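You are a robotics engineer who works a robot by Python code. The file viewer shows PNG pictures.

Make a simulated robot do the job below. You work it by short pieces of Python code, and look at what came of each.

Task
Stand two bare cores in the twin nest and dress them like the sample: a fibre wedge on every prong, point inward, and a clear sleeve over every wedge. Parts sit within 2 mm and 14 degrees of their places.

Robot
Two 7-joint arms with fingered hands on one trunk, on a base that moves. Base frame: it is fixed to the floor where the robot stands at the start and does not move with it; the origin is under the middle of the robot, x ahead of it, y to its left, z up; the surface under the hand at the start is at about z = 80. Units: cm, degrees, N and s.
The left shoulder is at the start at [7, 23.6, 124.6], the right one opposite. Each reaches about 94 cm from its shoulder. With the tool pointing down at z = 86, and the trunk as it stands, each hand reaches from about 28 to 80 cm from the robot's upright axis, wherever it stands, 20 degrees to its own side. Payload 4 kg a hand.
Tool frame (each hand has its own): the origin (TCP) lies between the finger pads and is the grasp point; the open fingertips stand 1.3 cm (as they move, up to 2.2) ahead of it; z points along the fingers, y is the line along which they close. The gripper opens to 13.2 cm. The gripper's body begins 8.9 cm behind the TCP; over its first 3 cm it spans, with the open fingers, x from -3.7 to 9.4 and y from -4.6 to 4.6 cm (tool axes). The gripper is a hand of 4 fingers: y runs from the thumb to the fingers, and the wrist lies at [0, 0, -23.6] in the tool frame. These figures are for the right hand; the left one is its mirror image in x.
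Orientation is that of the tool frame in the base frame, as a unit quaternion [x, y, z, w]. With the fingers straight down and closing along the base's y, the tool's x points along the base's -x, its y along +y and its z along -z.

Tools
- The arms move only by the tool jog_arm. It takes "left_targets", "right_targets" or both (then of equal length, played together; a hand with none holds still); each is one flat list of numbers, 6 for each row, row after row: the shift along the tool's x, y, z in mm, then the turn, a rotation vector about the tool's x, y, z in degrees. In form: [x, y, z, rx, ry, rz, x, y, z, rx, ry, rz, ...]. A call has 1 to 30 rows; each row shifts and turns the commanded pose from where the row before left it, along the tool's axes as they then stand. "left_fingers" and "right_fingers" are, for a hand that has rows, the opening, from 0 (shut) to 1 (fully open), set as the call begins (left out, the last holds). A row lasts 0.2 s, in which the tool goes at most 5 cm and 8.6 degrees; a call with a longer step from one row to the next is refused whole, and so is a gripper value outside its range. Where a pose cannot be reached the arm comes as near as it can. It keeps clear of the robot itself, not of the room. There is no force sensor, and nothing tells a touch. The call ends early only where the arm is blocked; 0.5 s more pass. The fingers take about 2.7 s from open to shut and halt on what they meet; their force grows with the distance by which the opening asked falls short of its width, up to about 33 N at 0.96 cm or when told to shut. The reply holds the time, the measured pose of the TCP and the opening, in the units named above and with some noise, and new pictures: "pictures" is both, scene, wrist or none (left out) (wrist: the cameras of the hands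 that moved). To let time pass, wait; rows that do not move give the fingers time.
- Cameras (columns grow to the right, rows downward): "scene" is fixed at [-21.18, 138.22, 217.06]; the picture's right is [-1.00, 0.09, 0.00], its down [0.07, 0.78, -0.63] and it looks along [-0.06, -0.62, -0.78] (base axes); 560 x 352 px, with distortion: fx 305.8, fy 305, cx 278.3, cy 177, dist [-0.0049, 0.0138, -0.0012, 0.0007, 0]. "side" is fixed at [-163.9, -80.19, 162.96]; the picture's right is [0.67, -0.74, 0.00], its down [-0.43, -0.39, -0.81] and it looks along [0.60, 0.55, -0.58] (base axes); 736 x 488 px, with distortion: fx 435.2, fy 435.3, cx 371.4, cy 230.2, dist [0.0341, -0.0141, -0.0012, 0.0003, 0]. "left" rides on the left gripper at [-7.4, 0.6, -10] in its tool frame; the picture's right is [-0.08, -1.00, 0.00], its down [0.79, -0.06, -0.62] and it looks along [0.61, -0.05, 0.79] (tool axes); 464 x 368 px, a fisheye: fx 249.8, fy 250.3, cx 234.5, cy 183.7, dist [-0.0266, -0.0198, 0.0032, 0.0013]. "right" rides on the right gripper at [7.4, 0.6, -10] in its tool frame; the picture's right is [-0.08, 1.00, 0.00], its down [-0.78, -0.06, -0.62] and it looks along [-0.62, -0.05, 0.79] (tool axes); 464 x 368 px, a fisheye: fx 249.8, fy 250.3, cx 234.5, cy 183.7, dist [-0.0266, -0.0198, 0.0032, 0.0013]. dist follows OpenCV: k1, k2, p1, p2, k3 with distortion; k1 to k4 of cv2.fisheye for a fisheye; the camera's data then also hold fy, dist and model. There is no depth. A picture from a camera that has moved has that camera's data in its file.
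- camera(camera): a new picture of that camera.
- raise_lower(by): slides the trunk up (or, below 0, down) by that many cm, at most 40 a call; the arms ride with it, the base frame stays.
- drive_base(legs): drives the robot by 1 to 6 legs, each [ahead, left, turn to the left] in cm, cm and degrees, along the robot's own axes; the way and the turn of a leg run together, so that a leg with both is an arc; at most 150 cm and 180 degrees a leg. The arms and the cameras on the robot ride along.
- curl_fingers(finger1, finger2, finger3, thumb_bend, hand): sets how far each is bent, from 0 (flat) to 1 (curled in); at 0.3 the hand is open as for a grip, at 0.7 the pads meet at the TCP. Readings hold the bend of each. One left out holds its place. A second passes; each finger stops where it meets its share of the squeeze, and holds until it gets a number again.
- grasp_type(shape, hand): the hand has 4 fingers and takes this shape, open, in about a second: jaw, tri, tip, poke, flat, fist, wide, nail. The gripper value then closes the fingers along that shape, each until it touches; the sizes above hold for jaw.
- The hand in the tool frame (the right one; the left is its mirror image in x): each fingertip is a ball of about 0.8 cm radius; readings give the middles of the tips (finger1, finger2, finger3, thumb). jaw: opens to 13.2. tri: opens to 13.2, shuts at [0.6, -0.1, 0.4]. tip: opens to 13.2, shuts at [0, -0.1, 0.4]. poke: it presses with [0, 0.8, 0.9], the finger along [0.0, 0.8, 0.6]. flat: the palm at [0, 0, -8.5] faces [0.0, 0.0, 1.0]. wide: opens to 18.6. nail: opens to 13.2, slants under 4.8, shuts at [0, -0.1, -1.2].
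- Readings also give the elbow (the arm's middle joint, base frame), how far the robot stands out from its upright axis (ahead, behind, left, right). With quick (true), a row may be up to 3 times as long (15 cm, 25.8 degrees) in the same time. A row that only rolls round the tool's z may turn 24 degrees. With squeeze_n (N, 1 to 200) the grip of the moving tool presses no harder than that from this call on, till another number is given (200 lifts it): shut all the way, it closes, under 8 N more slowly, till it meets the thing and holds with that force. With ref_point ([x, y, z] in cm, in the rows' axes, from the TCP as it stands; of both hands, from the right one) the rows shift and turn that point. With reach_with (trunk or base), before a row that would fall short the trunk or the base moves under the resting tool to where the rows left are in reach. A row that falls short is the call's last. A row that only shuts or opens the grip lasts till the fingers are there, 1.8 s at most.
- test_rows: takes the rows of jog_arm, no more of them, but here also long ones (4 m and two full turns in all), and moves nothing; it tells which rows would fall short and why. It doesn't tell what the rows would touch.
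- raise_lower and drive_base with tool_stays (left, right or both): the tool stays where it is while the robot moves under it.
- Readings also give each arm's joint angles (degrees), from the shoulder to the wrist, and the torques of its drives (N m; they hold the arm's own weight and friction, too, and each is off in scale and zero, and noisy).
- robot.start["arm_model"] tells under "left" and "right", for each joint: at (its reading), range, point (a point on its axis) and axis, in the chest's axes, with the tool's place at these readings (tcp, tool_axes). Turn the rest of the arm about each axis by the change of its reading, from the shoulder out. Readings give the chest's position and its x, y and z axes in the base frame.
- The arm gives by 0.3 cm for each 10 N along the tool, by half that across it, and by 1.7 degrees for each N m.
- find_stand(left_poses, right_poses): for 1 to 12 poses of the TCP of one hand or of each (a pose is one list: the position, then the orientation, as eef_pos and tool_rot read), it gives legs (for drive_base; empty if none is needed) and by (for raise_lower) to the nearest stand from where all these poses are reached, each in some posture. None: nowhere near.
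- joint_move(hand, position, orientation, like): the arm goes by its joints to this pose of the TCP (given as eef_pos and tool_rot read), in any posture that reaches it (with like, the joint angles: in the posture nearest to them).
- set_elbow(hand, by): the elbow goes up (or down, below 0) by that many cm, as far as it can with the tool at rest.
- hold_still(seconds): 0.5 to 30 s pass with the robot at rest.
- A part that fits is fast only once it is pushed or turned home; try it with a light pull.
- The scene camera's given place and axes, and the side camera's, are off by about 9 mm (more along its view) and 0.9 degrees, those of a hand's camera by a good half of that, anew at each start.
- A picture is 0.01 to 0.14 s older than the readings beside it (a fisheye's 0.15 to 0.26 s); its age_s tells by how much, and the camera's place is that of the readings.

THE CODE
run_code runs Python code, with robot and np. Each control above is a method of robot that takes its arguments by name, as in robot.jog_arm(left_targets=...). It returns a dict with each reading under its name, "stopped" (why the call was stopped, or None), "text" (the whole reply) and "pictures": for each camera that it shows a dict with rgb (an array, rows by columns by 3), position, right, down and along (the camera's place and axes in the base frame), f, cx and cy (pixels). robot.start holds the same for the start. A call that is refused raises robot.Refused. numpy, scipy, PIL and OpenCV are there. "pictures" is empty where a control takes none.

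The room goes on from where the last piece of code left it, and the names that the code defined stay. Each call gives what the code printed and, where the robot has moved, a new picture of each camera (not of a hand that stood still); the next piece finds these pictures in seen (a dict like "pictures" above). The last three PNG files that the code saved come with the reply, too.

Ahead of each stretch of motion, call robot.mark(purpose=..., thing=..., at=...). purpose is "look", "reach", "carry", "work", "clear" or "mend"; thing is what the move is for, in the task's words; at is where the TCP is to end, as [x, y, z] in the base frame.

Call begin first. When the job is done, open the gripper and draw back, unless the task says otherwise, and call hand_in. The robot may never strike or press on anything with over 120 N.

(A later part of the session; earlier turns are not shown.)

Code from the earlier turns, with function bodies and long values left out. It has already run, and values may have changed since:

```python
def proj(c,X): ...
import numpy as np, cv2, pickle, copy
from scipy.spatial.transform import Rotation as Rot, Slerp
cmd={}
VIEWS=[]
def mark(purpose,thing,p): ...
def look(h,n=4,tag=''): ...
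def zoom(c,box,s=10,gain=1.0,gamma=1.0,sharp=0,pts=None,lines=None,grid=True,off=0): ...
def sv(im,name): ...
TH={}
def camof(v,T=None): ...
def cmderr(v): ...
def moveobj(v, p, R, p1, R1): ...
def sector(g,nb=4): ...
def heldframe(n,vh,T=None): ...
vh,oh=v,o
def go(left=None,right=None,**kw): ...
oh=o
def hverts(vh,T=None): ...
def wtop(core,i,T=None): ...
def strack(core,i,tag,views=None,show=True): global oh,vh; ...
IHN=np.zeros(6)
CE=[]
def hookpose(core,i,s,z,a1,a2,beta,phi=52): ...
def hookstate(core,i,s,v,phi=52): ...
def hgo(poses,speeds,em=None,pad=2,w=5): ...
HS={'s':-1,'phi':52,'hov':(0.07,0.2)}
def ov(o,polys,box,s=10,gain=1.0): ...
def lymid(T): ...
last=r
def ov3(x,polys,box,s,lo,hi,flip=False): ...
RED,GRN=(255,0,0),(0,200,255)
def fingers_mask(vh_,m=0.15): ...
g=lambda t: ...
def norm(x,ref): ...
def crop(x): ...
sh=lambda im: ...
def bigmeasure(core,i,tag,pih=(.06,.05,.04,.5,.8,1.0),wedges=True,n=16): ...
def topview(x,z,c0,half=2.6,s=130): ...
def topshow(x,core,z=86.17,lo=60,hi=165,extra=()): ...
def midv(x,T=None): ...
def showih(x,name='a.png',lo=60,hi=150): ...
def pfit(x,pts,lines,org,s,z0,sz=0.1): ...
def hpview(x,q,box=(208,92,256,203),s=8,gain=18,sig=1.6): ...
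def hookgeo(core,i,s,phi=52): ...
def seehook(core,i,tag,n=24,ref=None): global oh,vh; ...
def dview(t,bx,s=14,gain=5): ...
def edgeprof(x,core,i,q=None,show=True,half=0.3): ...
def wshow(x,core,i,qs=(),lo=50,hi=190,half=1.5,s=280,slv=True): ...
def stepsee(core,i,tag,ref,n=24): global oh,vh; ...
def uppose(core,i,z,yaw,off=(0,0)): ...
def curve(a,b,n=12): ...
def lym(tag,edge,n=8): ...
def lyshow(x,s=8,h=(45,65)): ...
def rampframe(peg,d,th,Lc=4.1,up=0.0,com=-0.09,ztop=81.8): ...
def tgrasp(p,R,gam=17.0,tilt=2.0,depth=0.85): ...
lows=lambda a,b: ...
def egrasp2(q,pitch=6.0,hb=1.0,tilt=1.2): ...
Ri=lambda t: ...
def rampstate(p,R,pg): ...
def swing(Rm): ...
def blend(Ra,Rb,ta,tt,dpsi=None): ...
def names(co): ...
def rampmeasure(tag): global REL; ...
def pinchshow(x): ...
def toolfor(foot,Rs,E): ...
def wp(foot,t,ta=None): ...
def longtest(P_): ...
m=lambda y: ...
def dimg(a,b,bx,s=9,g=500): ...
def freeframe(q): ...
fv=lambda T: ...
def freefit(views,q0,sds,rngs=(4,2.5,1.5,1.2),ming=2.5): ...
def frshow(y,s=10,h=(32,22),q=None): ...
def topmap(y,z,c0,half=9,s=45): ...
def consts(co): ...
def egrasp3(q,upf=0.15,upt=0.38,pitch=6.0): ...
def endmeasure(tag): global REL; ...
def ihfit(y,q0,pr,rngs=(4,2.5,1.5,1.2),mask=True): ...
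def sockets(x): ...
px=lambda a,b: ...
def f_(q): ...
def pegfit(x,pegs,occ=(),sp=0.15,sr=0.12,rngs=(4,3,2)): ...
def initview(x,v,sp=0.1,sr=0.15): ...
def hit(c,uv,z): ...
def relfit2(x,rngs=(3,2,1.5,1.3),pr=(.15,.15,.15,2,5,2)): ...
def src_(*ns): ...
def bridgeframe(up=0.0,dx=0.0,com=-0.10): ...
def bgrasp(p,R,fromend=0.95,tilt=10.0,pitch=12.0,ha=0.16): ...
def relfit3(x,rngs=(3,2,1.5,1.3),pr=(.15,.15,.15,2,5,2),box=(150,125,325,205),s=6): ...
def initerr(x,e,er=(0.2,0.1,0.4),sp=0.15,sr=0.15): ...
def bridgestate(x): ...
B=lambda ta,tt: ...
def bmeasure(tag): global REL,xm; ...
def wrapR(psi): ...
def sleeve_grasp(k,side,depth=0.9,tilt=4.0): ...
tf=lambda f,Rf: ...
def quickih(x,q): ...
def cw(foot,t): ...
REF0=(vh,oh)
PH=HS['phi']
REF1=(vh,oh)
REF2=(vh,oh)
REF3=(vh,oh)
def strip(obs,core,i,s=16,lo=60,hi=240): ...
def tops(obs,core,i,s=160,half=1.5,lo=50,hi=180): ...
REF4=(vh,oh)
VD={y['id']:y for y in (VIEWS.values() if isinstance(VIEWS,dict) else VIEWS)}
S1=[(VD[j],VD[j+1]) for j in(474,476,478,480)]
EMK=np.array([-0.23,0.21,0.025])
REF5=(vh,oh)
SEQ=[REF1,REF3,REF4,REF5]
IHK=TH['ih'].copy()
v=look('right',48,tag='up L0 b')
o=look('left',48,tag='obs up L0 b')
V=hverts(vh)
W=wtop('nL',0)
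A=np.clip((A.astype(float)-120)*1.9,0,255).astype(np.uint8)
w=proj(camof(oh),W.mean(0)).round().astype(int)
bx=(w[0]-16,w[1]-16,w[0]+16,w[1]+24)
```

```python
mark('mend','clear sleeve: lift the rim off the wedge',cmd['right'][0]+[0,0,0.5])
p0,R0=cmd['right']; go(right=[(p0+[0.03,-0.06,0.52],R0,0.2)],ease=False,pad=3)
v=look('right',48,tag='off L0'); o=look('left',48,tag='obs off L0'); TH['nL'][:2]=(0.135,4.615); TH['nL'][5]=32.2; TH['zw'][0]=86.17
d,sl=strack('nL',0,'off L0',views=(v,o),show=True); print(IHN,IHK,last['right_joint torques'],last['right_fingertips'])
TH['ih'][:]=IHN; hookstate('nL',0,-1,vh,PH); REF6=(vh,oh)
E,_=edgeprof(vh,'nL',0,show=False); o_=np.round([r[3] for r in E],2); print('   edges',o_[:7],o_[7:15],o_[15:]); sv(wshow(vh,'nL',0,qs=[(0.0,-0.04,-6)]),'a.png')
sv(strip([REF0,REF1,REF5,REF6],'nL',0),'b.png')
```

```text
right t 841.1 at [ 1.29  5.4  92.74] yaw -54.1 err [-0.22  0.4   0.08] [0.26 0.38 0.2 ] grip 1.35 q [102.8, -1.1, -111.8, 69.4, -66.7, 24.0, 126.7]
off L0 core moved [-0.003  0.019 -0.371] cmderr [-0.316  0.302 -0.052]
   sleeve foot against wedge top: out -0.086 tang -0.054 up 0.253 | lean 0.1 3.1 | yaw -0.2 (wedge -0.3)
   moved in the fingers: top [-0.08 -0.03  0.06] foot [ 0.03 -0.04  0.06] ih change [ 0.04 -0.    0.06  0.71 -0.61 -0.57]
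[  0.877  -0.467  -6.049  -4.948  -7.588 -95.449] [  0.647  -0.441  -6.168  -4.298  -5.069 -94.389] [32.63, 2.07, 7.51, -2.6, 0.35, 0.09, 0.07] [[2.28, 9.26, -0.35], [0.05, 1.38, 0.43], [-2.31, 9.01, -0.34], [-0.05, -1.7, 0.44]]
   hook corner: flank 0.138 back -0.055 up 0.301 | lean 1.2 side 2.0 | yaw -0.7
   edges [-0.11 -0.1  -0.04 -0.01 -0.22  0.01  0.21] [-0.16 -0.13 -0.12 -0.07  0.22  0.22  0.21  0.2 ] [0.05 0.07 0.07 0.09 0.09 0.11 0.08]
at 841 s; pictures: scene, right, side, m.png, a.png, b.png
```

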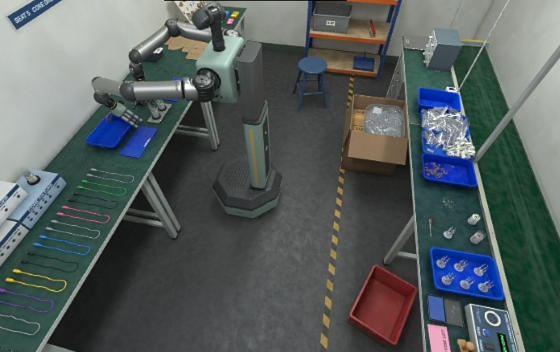

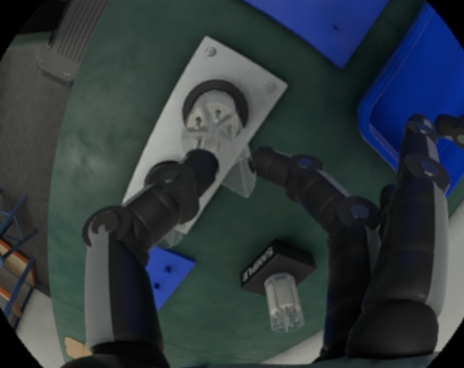

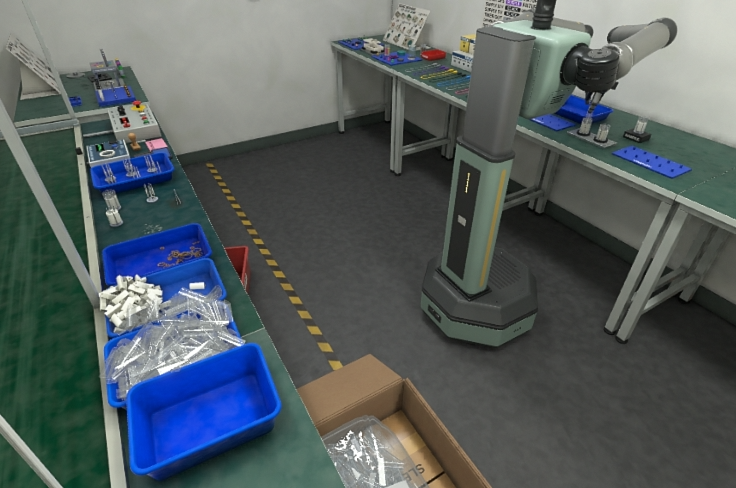

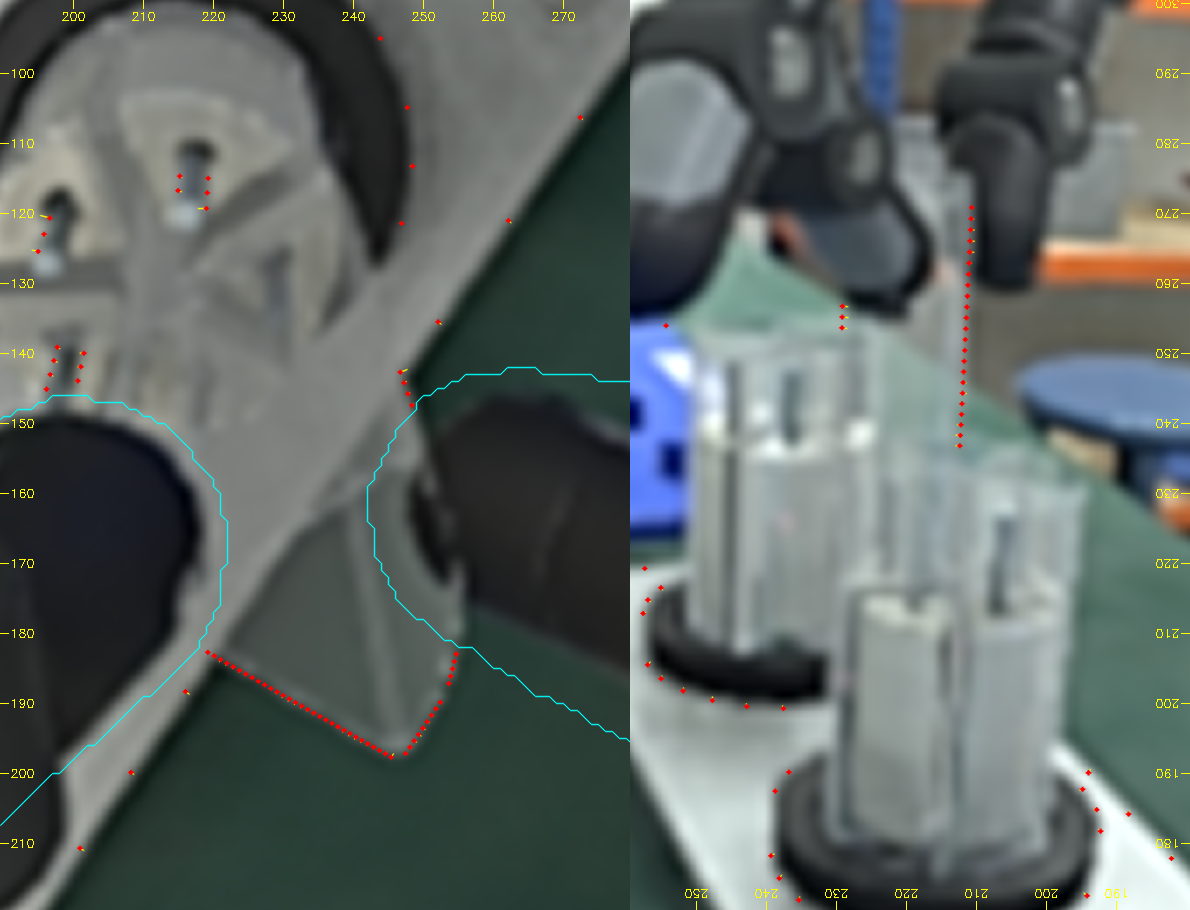

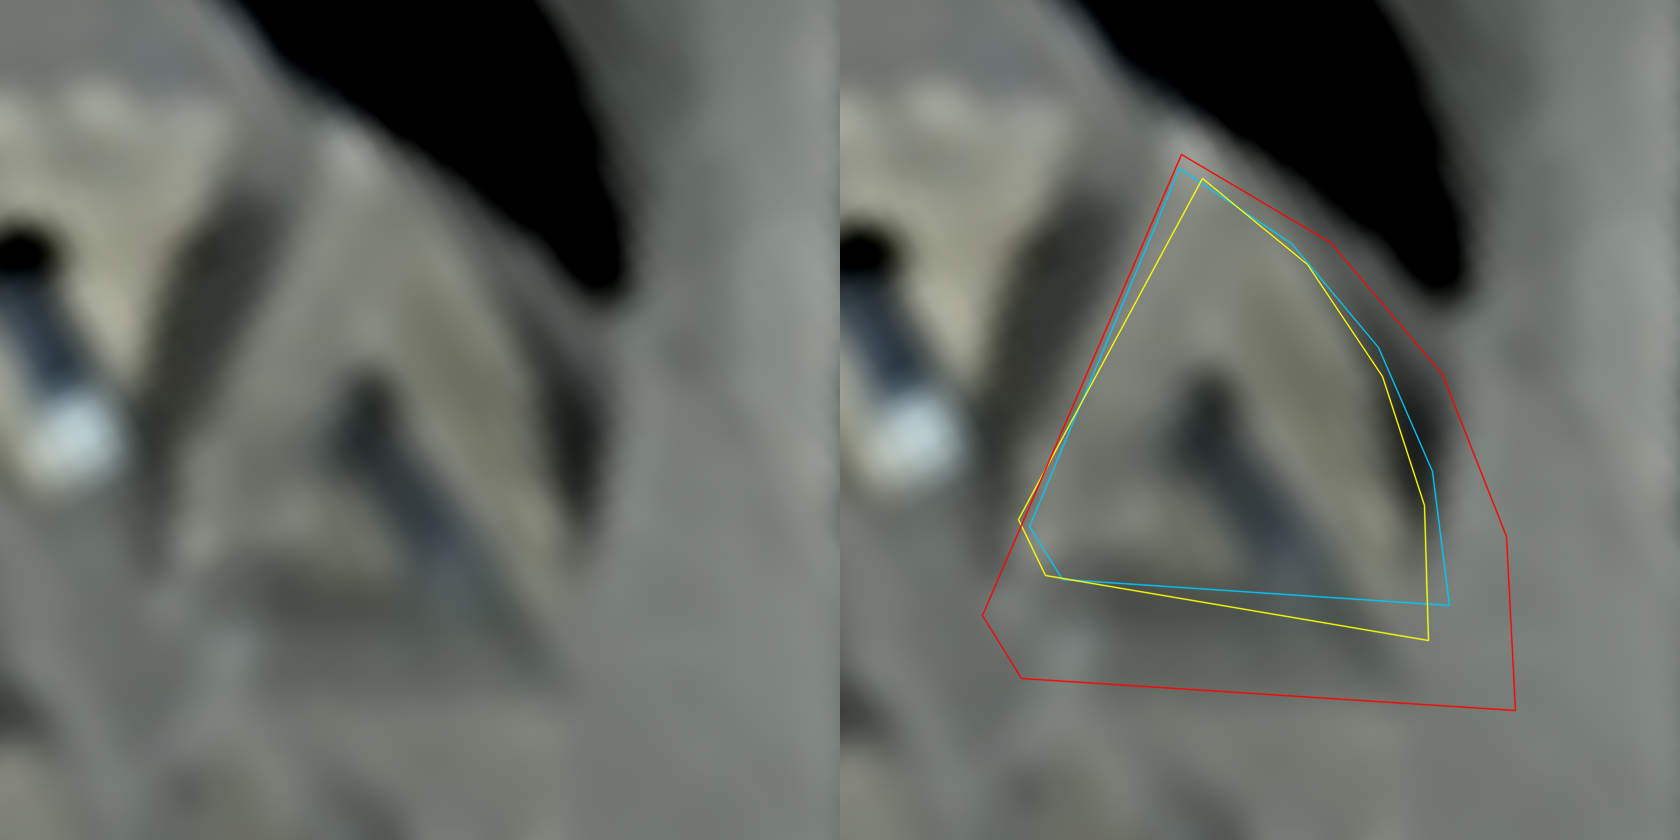

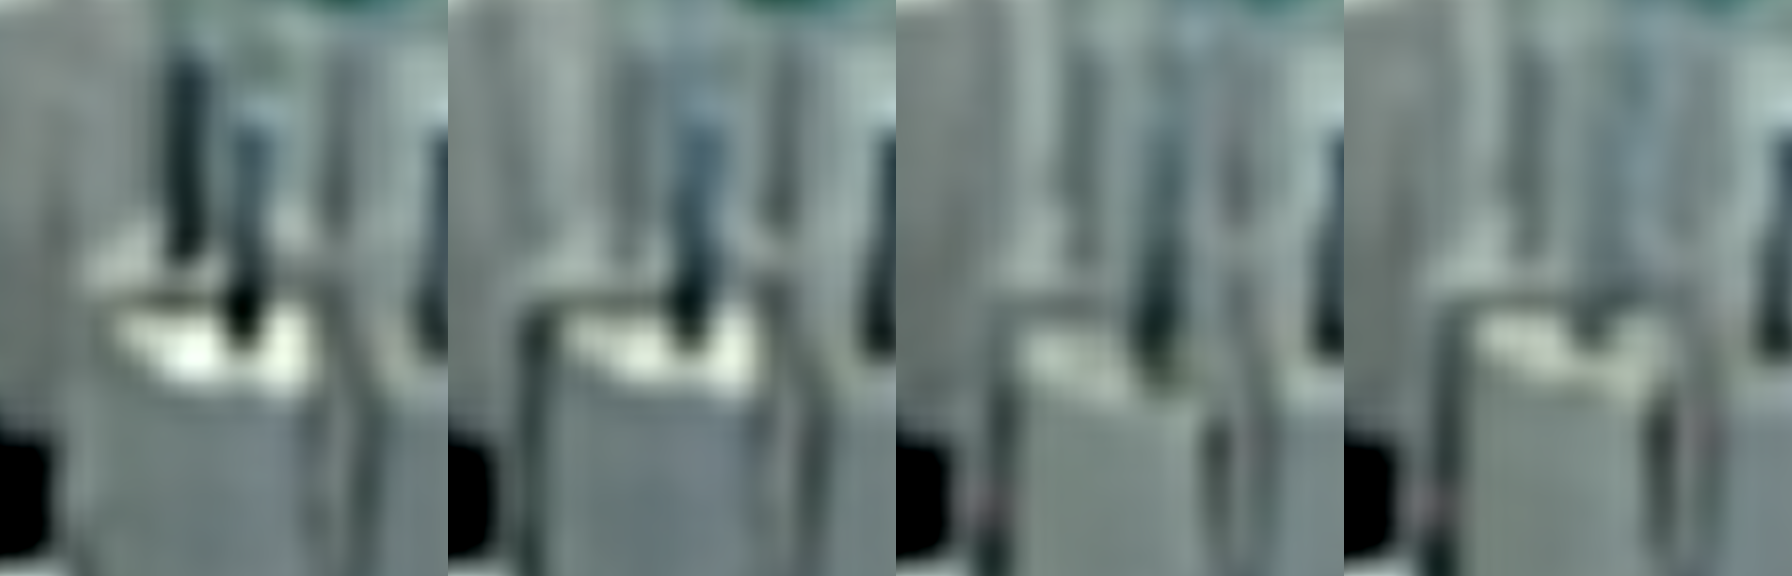

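```python
import inspect
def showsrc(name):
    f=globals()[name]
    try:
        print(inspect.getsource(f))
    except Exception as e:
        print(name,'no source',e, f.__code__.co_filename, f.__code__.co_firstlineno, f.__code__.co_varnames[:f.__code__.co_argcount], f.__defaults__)
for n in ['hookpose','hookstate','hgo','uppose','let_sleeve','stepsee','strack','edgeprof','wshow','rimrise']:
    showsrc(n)
print(HS,PH,EMK,CE)
print({k:np.round(v,3) for k,v in TH.items() if k in ('nL','nR','ih','qnL0','qnL1','qnL4','qnL2','qnL3')})
```

```text
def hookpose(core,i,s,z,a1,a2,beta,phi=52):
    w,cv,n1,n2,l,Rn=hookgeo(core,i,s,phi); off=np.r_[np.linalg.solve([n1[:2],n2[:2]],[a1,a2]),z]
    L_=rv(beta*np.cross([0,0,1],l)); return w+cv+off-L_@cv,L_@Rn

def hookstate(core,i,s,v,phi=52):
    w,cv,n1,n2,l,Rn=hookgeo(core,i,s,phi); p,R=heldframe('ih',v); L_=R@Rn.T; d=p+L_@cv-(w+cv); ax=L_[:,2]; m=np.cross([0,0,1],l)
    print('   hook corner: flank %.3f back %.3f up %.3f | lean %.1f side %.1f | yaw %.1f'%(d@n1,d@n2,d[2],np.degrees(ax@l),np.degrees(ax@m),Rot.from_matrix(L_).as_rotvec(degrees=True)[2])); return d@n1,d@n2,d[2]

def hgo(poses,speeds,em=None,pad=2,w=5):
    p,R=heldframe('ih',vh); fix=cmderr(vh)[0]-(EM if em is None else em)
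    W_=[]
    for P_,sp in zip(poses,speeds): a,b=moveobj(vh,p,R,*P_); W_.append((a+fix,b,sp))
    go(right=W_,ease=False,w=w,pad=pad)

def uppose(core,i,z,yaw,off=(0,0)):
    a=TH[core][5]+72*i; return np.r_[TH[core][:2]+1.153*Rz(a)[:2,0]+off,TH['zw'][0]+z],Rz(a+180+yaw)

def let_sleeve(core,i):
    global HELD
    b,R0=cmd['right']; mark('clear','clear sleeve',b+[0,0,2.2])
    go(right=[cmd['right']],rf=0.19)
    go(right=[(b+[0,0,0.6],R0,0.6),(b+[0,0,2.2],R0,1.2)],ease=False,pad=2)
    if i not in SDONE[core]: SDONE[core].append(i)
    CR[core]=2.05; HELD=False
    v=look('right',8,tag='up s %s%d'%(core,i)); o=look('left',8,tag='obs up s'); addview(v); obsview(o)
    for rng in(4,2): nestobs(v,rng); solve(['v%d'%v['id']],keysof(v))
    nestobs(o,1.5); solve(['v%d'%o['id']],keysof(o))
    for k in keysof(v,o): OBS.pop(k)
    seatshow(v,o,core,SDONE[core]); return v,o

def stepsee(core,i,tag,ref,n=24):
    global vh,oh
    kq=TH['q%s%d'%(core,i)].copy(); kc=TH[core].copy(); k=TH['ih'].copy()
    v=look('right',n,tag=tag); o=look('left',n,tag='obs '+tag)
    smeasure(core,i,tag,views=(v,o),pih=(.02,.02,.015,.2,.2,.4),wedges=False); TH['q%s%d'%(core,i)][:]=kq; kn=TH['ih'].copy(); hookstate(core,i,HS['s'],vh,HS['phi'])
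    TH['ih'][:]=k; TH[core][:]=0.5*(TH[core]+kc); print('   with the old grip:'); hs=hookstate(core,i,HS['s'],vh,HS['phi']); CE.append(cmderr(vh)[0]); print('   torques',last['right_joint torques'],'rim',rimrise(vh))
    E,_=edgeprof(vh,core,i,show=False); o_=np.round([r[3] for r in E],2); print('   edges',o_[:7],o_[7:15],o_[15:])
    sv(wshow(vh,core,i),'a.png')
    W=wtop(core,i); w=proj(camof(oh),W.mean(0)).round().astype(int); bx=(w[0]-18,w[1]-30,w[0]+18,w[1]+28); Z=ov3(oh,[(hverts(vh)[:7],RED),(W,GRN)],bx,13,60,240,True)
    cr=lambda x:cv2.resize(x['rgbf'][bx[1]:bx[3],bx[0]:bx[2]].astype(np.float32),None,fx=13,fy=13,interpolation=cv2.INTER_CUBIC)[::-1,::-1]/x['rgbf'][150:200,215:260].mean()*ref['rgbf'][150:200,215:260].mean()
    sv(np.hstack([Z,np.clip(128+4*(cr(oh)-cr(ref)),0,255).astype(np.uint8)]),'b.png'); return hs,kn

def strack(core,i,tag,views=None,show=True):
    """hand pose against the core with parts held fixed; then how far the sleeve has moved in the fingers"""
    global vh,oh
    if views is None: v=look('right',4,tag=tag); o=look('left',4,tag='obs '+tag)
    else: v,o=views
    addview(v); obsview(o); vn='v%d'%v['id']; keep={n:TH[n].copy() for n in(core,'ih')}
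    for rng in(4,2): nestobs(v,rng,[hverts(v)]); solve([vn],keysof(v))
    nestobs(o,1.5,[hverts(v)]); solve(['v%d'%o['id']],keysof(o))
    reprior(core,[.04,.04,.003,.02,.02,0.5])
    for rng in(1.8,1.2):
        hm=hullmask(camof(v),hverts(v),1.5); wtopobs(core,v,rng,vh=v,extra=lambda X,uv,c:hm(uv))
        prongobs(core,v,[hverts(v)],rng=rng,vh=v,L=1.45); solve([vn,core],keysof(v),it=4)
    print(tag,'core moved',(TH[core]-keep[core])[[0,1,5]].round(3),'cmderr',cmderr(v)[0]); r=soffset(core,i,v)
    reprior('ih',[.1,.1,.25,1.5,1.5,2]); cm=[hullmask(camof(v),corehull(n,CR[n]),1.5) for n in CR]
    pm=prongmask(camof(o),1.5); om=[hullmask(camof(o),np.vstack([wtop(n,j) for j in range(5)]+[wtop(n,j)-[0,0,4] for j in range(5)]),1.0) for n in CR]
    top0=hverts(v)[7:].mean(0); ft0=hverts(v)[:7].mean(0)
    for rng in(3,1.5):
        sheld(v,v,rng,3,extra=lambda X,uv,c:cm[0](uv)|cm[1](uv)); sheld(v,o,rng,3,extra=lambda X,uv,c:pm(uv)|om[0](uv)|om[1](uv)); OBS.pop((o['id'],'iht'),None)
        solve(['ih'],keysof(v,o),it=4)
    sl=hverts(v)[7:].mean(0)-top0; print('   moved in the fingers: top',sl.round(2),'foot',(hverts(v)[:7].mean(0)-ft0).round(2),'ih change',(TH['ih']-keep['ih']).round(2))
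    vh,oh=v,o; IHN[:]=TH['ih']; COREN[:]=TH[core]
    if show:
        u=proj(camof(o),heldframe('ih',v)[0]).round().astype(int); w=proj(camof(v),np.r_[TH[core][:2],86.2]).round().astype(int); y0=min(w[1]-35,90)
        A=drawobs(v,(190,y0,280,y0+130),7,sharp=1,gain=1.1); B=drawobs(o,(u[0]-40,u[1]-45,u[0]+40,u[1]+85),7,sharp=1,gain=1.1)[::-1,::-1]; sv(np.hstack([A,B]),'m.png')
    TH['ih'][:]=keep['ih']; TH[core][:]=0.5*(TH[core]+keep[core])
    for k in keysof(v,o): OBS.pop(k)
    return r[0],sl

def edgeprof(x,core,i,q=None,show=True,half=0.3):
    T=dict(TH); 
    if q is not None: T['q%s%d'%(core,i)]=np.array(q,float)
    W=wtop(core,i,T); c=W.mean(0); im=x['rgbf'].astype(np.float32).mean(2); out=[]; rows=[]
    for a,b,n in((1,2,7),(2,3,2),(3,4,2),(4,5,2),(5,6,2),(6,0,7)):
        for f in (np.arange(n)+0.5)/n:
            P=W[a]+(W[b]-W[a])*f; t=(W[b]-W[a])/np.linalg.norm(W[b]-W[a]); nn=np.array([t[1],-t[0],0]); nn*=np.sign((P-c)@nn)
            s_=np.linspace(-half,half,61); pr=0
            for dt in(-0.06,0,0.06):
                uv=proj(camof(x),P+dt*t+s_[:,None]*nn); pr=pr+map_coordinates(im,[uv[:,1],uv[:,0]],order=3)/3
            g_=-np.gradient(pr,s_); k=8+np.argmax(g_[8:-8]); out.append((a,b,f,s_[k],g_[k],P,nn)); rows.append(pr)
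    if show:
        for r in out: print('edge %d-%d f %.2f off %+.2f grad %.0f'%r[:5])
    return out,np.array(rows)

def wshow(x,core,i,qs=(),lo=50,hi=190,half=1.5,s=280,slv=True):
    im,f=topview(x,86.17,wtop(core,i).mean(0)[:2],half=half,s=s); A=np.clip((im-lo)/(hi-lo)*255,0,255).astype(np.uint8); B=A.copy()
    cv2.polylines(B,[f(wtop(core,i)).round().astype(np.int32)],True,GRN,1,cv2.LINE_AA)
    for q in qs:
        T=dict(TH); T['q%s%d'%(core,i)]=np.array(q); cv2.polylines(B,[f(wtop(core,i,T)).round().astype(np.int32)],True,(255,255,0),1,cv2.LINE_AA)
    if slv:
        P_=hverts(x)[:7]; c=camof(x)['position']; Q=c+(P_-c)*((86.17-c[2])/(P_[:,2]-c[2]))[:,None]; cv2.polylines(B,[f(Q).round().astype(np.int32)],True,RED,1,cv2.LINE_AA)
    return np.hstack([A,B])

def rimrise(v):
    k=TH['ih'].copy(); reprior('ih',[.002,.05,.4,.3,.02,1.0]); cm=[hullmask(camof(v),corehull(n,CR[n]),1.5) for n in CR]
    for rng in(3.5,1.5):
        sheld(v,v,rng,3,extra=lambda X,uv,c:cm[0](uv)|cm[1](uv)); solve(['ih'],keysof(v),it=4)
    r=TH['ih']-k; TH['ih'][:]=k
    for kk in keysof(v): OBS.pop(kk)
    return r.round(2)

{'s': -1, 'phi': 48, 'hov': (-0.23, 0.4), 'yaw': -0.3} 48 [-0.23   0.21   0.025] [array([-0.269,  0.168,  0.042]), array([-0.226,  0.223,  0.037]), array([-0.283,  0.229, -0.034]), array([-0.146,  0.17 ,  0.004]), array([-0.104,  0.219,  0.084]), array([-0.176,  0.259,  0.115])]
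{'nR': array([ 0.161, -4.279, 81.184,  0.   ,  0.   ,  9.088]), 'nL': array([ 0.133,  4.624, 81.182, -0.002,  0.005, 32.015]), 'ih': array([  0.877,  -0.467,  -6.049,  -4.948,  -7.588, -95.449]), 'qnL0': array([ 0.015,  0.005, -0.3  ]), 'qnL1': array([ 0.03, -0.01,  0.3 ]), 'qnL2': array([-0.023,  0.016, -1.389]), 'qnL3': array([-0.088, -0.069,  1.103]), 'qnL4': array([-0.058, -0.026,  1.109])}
at 841 s; pictures: none, as the robot has not moved
```

```python
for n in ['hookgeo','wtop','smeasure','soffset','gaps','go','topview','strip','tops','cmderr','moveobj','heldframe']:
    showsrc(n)
print(cmd['right'][0], last['right_joint torques'])
sv(wshow(vh,'nL',0,qs=[(-0.04,0.01,-7)]),'a.png')
E,_=edgeprof(vh,'nL',0)
```

```text
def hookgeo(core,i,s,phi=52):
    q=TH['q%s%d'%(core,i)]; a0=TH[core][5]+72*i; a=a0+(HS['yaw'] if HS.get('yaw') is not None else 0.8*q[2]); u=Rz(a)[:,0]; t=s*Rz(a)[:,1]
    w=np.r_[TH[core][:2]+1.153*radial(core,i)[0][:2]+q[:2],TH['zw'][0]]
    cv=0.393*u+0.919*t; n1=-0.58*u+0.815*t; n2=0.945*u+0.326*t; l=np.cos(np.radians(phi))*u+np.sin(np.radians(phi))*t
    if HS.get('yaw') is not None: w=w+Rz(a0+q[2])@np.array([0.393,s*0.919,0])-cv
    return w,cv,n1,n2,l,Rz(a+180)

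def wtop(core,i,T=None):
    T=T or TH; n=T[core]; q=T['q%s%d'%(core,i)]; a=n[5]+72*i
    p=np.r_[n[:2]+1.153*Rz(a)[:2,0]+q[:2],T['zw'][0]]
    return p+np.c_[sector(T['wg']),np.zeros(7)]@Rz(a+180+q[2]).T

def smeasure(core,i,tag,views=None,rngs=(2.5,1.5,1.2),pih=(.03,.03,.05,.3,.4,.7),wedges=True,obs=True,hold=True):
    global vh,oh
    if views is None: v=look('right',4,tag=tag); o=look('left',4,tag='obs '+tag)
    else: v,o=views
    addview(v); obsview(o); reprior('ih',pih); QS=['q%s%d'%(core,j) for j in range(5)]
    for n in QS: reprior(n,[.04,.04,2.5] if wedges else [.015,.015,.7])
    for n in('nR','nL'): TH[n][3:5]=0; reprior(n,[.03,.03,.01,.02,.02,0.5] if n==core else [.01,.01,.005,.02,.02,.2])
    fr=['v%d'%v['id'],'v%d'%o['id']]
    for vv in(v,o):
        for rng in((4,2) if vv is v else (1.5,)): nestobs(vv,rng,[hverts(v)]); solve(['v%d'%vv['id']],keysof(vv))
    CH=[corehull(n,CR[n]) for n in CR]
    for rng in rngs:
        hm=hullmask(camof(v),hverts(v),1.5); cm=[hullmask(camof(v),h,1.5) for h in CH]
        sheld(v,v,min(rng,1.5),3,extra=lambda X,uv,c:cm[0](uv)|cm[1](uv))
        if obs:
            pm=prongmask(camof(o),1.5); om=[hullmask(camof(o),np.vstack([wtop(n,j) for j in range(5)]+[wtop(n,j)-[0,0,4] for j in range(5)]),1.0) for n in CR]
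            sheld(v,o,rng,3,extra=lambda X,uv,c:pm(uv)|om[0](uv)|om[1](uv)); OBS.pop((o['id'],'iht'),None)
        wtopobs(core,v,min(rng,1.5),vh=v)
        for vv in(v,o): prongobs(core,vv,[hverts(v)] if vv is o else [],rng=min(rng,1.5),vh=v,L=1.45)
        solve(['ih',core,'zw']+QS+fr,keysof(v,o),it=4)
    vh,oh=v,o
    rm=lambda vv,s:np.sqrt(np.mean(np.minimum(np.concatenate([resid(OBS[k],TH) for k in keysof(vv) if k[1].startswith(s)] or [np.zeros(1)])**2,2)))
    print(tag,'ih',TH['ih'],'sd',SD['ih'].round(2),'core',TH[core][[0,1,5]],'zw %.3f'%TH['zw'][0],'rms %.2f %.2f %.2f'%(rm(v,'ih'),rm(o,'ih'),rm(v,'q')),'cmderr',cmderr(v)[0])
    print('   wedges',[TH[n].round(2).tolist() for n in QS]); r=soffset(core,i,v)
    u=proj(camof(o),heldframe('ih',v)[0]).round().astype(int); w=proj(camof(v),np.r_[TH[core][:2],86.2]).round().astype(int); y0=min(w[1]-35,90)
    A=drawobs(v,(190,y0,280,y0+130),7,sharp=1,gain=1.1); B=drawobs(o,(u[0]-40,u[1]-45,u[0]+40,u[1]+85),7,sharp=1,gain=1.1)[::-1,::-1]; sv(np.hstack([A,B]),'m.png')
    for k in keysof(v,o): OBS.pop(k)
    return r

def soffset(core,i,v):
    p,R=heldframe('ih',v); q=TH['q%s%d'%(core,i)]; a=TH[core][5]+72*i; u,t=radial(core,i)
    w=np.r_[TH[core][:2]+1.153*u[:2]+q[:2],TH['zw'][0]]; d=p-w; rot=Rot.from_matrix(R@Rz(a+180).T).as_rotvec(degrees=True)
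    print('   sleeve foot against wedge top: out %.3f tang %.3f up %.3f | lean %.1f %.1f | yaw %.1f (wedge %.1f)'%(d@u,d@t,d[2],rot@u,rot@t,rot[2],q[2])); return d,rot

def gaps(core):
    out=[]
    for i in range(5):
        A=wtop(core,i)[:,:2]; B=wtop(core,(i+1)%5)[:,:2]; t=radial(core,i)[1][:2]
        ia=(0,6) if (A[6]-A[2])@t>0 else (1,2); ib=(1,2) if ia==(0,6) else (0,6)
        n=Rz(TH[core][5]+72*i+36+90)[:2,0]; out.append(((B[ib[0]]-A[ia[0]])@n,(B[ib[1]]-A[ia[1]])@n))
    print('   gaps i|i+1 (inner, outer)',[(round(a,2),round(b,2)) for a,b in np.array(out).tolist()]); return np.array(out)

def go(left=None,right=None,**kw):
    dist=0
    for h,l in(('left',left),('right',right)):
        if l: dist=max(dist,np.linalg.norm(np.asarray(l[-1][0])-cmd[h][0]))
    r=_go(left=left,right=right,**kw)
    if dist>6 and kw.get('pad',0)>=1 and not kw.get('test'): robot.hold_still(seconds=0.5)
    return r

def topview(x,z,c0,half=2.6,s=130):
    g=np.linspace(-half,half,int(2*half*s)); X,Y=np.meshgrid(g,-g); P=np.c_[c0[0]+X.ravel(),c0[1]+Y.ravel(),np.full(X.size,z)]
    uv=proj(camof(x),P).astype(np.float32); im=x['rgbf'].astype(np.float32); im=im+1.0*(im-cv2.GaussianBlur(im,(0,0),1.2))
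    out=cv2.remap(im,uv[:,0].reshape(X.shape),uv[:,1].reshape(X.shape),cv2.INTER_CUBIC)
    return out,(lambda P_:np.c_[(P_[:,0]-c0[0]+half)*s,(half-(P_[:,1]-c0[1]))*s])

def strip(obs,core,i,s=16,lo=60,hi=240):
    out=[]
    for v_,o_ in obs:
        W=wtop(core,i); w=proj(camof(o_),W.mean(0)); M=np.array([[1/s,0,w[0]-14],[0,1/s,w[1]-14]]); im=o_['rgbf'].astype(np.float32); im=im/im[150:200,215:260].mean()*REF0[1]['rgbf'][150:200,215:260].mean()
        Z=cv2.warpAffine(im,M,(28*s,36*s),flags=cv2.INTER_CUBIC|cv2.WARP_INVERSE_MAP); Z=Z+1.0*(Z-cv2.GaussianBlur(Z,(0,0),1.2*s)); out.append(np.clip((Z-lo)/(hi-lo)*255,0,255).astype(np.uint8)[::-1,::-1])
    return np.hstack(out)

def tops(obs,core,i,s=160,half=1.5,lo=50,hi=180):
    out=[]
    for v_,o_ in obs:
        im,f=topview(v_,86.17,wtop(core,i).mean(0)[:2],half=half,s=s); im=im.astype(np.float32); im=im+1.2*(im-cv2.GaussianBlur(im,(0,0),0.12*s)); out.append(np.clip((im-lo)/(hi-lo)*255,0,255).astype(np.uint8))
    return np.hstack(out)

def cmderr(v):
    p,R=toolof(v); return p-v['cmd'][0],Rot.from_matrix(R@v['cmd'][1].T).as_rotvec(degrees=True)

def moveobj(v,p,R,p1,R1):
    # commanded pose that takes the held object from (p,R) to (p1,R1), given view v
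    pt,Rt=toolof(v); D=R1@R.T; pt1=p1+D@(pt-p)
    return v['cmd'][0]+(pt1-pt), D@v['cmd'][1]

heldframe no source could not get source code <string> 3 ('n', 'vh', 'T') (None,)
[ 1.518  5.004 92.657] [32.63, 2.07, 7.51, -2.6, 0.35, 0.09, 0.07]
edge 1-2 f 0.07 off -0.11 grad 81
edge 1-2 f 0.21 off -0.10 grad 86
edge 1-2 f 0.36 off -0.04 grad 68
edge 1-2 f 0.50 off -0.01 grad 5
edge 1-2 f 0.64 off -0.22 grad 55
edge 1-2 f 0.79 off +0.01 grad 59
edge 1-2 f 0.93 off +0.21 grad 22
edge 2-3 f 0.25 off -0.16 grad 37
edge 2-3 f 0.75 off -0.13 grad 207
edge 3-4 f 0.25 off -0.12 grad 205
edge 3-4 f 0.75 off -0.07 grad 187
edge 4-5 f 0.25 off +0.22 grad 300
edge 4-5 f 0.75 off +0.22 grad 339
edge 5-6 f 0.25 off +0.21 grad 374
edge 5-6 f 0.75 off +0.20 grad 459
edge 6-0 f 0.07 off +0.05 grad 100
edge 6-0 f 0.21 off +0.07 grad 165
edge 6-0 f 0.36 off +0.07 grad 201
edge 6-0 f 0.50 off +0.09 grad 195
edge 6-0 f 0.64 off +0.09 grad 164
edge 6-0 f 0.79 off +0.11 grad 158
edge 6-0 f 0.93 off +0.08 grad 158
at 841 s; pictures: a.png
```

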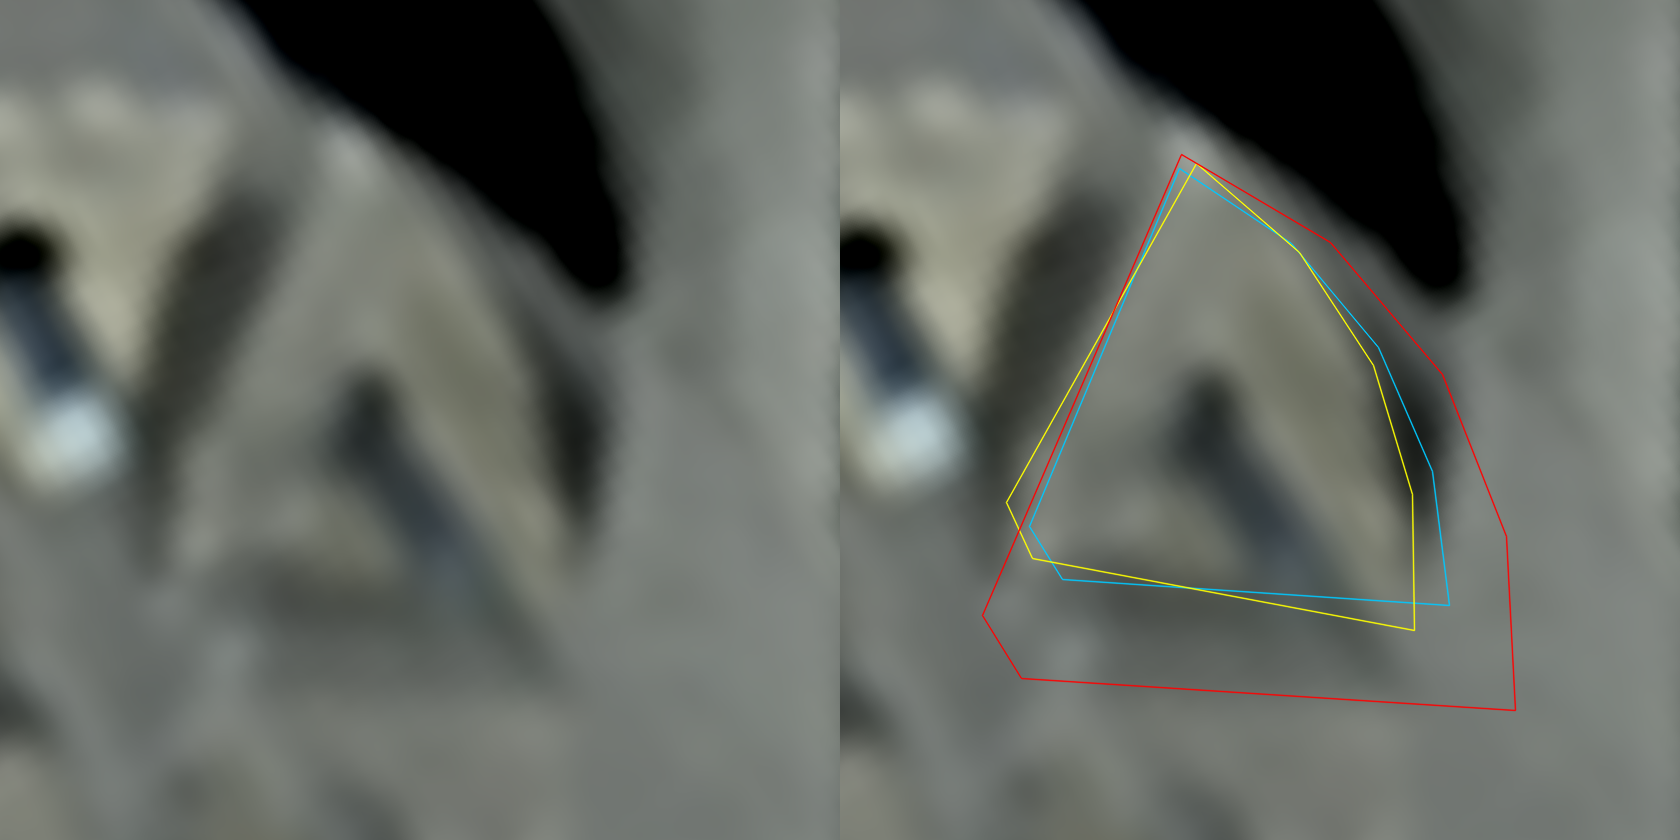

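```python
SEQ=[REF0,REF1,REF2,REF3,REF4,REF5,REF6]
A=tops(SEQ[:4],'nL',0); B=tops(SEQ[3:],'nL',0)
sv(np.vstack([A,B]),'a.png')
sv(np.vstack([strip(SEQ[:4],'nL',0),strip(SEQ[3:],'nL',0)]),'b.png')
print(camof(vh)['position'],camof(oh)['position'],TH['wg'],sector(TH['wg']))
```

```text
[ -2.06    9.742 102.95 ] [11.596 28.852 97.142] [0.735 0.393 0.919 0.66  4.006 0.11 ] [[ 0.735 -0.11 ]
 [ 0.735  0.11 ]
 [-0.393  0.919]
 [-0.592  0.478]
 [-0.66   0.   ]
 [-0.592 -0.478]
 [-0.393 -0.919]]
at 841 s; pictures: a.png, b.png
```

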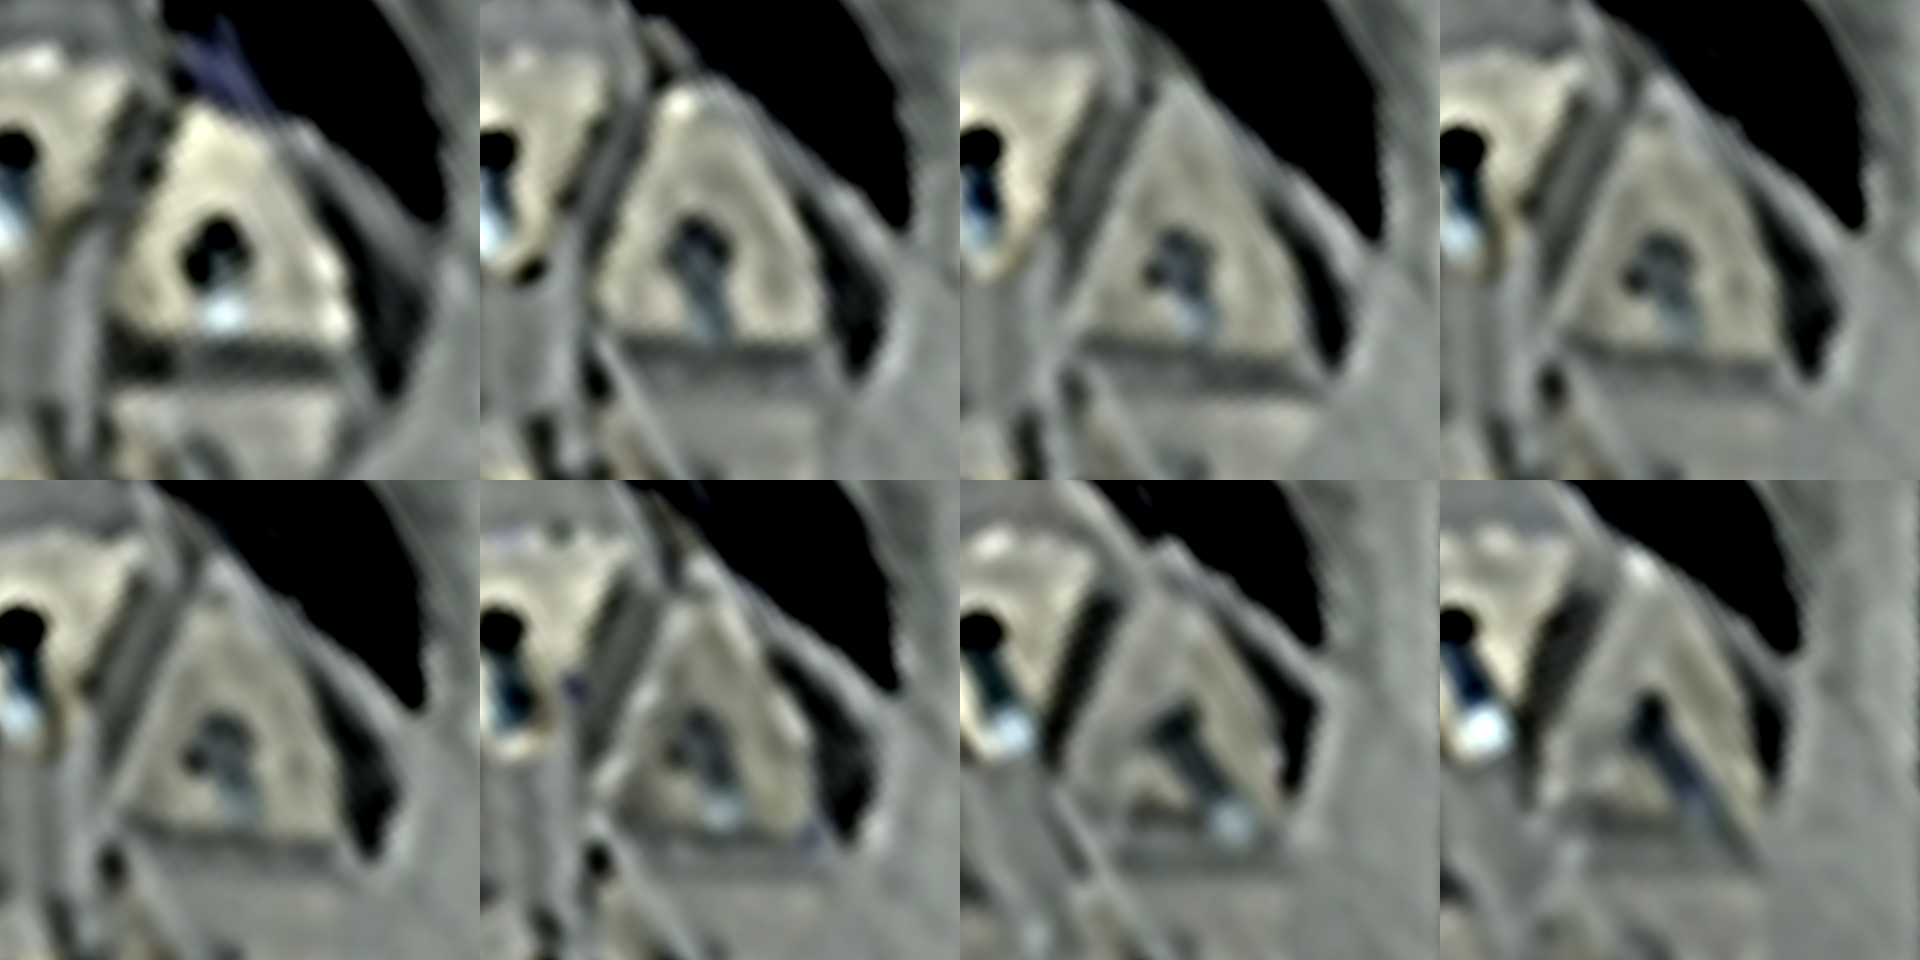

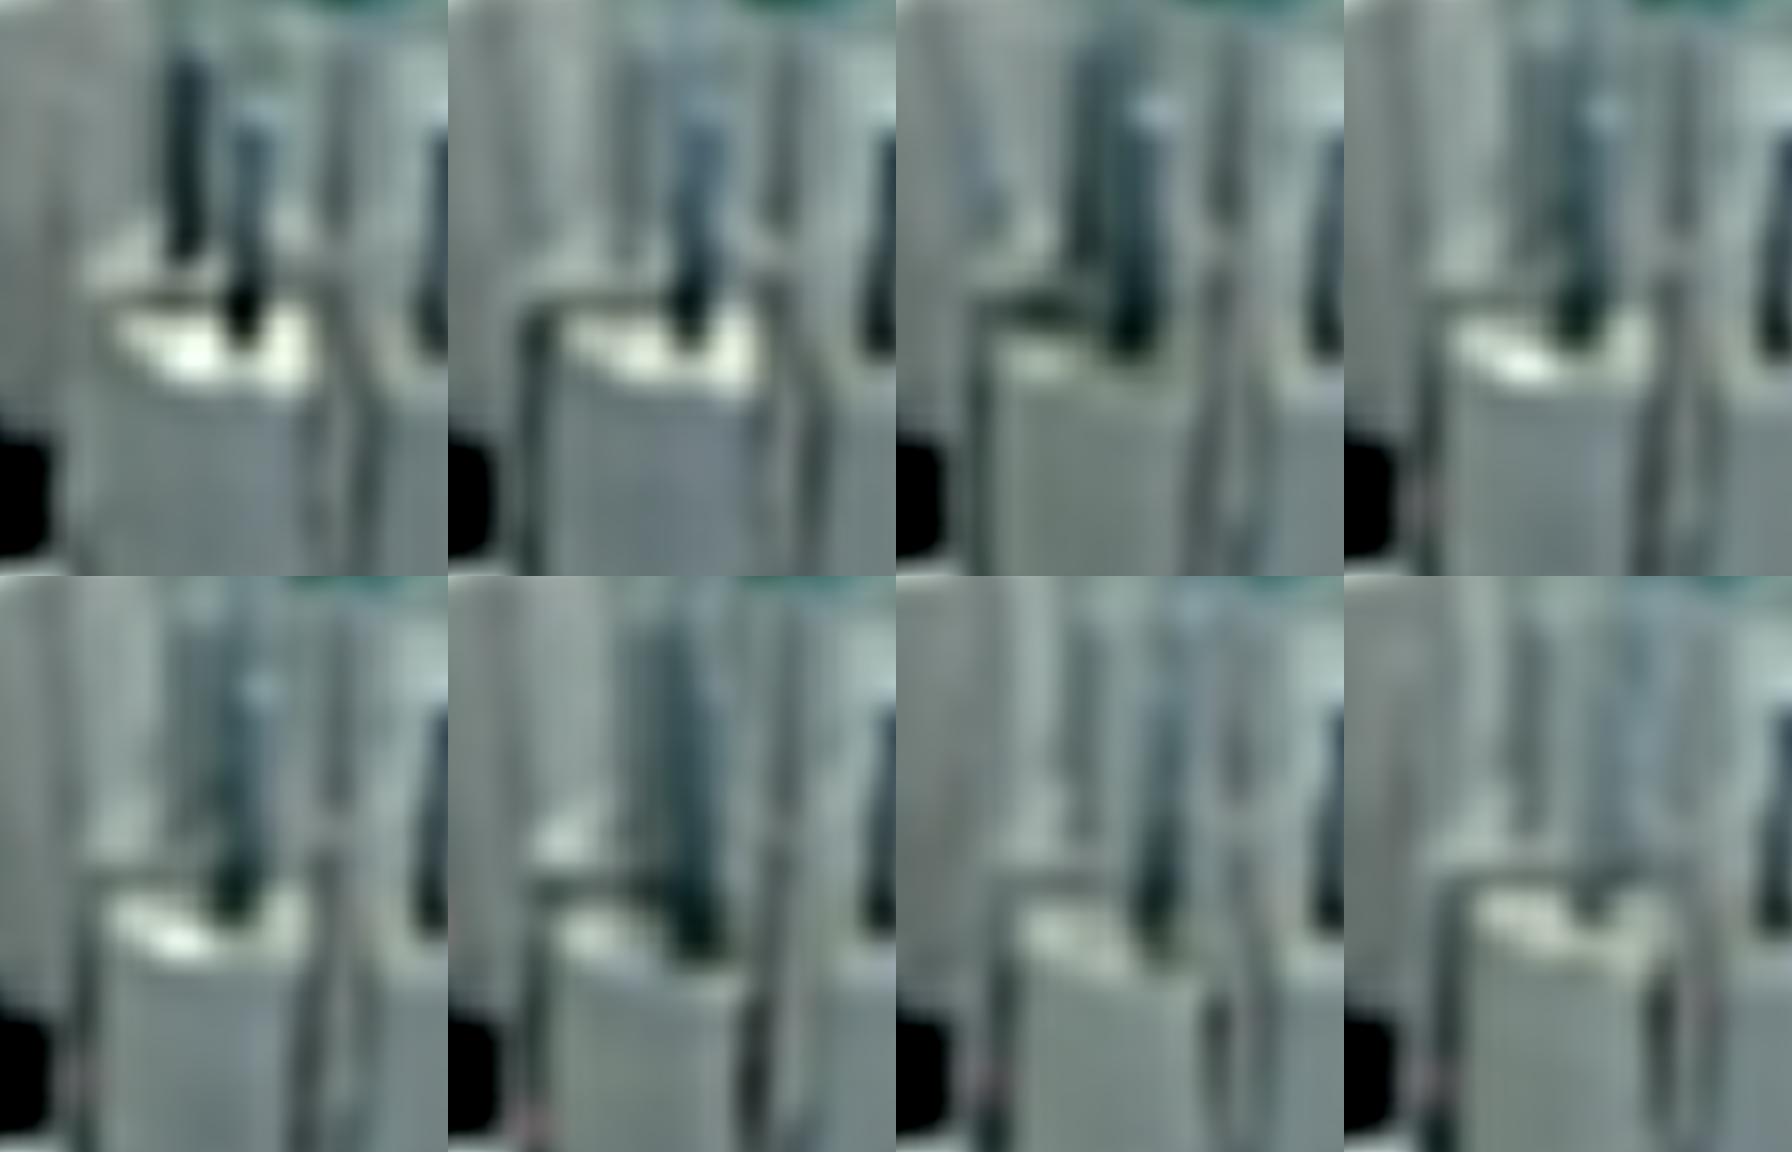

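```python
TH['qnL0'][:]=(-0.03,0.01,-6.0); HS.update(s=1,phi=44,yaw=-2.5); PH=44
hookstate('nL',0,1,vh,PH); print(cmderr(vh))
print(np.round(heldframe('ih',vh)[0],3))
P_=hookpose('nL',0,1,0.33,0.0,0.12,9.5,PH)
p,R=heldframe('ih',vh); a,b=moveobj(vh,p,R,*P_); print(a-cmd['right'][0],Rot.from_matrix(b@cmd['right'][1].T).as_rotvec(degrees=True))
mark('mend','clear sleeve',a)
hgo([P_],[0.35],em=np.array([-0.27,0.27,-0.03]),pad=3,w=2)
v=look('right',24,tag='L0 lean+'); o=look('left',24,tag='obs L0 lean+')
r=strack('nL',0,'L0 lean+',views=(v,o)); print(IHN, last['right_joint torques'])
hookstate('nL',0,1,vh,PH)
REF7=(vh,oh)
sv(wshow(vh,'nL',0),'a.png'); E,_=edgeprof(vh,'nL',0)
```

```text
hook corner: flank -0.005 back -0.144 up 0.285 | lean 2.0 side -1.2 | yaw 1.5
(array([-0.316,  0.302, -0.052]), array([0.318, 0.298, 0.407]))
[ 1.108  5.115 86.478]
[0.195 1.061 0.093] [-7.556  0.854 -1.359]
right t 842.6 at [ 1.36  6.29 92.77] yaw -55.3 err [-0.3   0.19  0.04] [ 0.18 -0.02  0.28] grip 1.35 q [103.7, -11.5, -116.5, 58.3, -72.6, 28.9, 125.3]
L0 lean+ core moved [-0.002  0.018 -0.325] cmderr [-0.37   0.228 -0.044]
   sleeve foot against wedge top: out 0.067 tang 0.017 up 0.471 | lean -6.8 6.8 | yaw -2.2 (wedge -6.0)
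   moved in the fingers: top [ 0.01 -0.02 -0.01] foot [-0.    0.12 -0.03] ih change [-0.1   0.07 -0.03  0.58  1.02  0.55]
[  0.782  -0.401  -6.081  -4.363  -6.568 -94.898] [31.94, 1.88, 5.87, -3.75, 0.03, 0.09, 0.11]
   hook corner: flank 0.032 back 0.017 up 0.314 | lean 9.6 side 0.4 | yaw 0.1
edge 1-2 f 0.07 off +0.01 grad 50
edge 1-2 f 0.21 off +0.00 grad 78
edge 1-2 f 0.36 off -0.02 grad 165
edge 1-2 f 0.50 off -0.02 grad 44
edge 1-2 f 0.64 off -0.16 grad 75
edge 1-2 f 0.79 off -0.04 grad 105
edge 1-2 f 0.93 off -0.02 grad 100
edge 2-3 f 0.25 off -0.01 grad 32
edge 2-3 f 0.75 off +0.18 grad 8
edge 3-4 f 0.25 off -0.06 grad 45
edge 3-4 f 0.75 off -0.01 grad 260
edge 4-5 f 0.25 off -0.01 grad 300
edge 4-5 f 0.75 off -0.01 grad 253
edge 5-6 f 0.25 off +0.03 grad 156
edge 5-6 f 0.75 off +0.22 grad 177
edge 6-0 f 0.07 off +0.06 grad 123
edge 6-0 f 0.21 off +0.06 grad 115
edge 6-0 f 0.36 off +0.06 grad 160
edge 6-0 f 0.50 off +0.05 grad 207
edge 6-0 f 0.64 off +0.03 grad 221
edge 6-0 f 0.79 off +0.04 grad 184
edge 6-0 f 0.93 off +0.01 grad 129
at 843 s; pictures: scene, right, side, m.png, a.png
```

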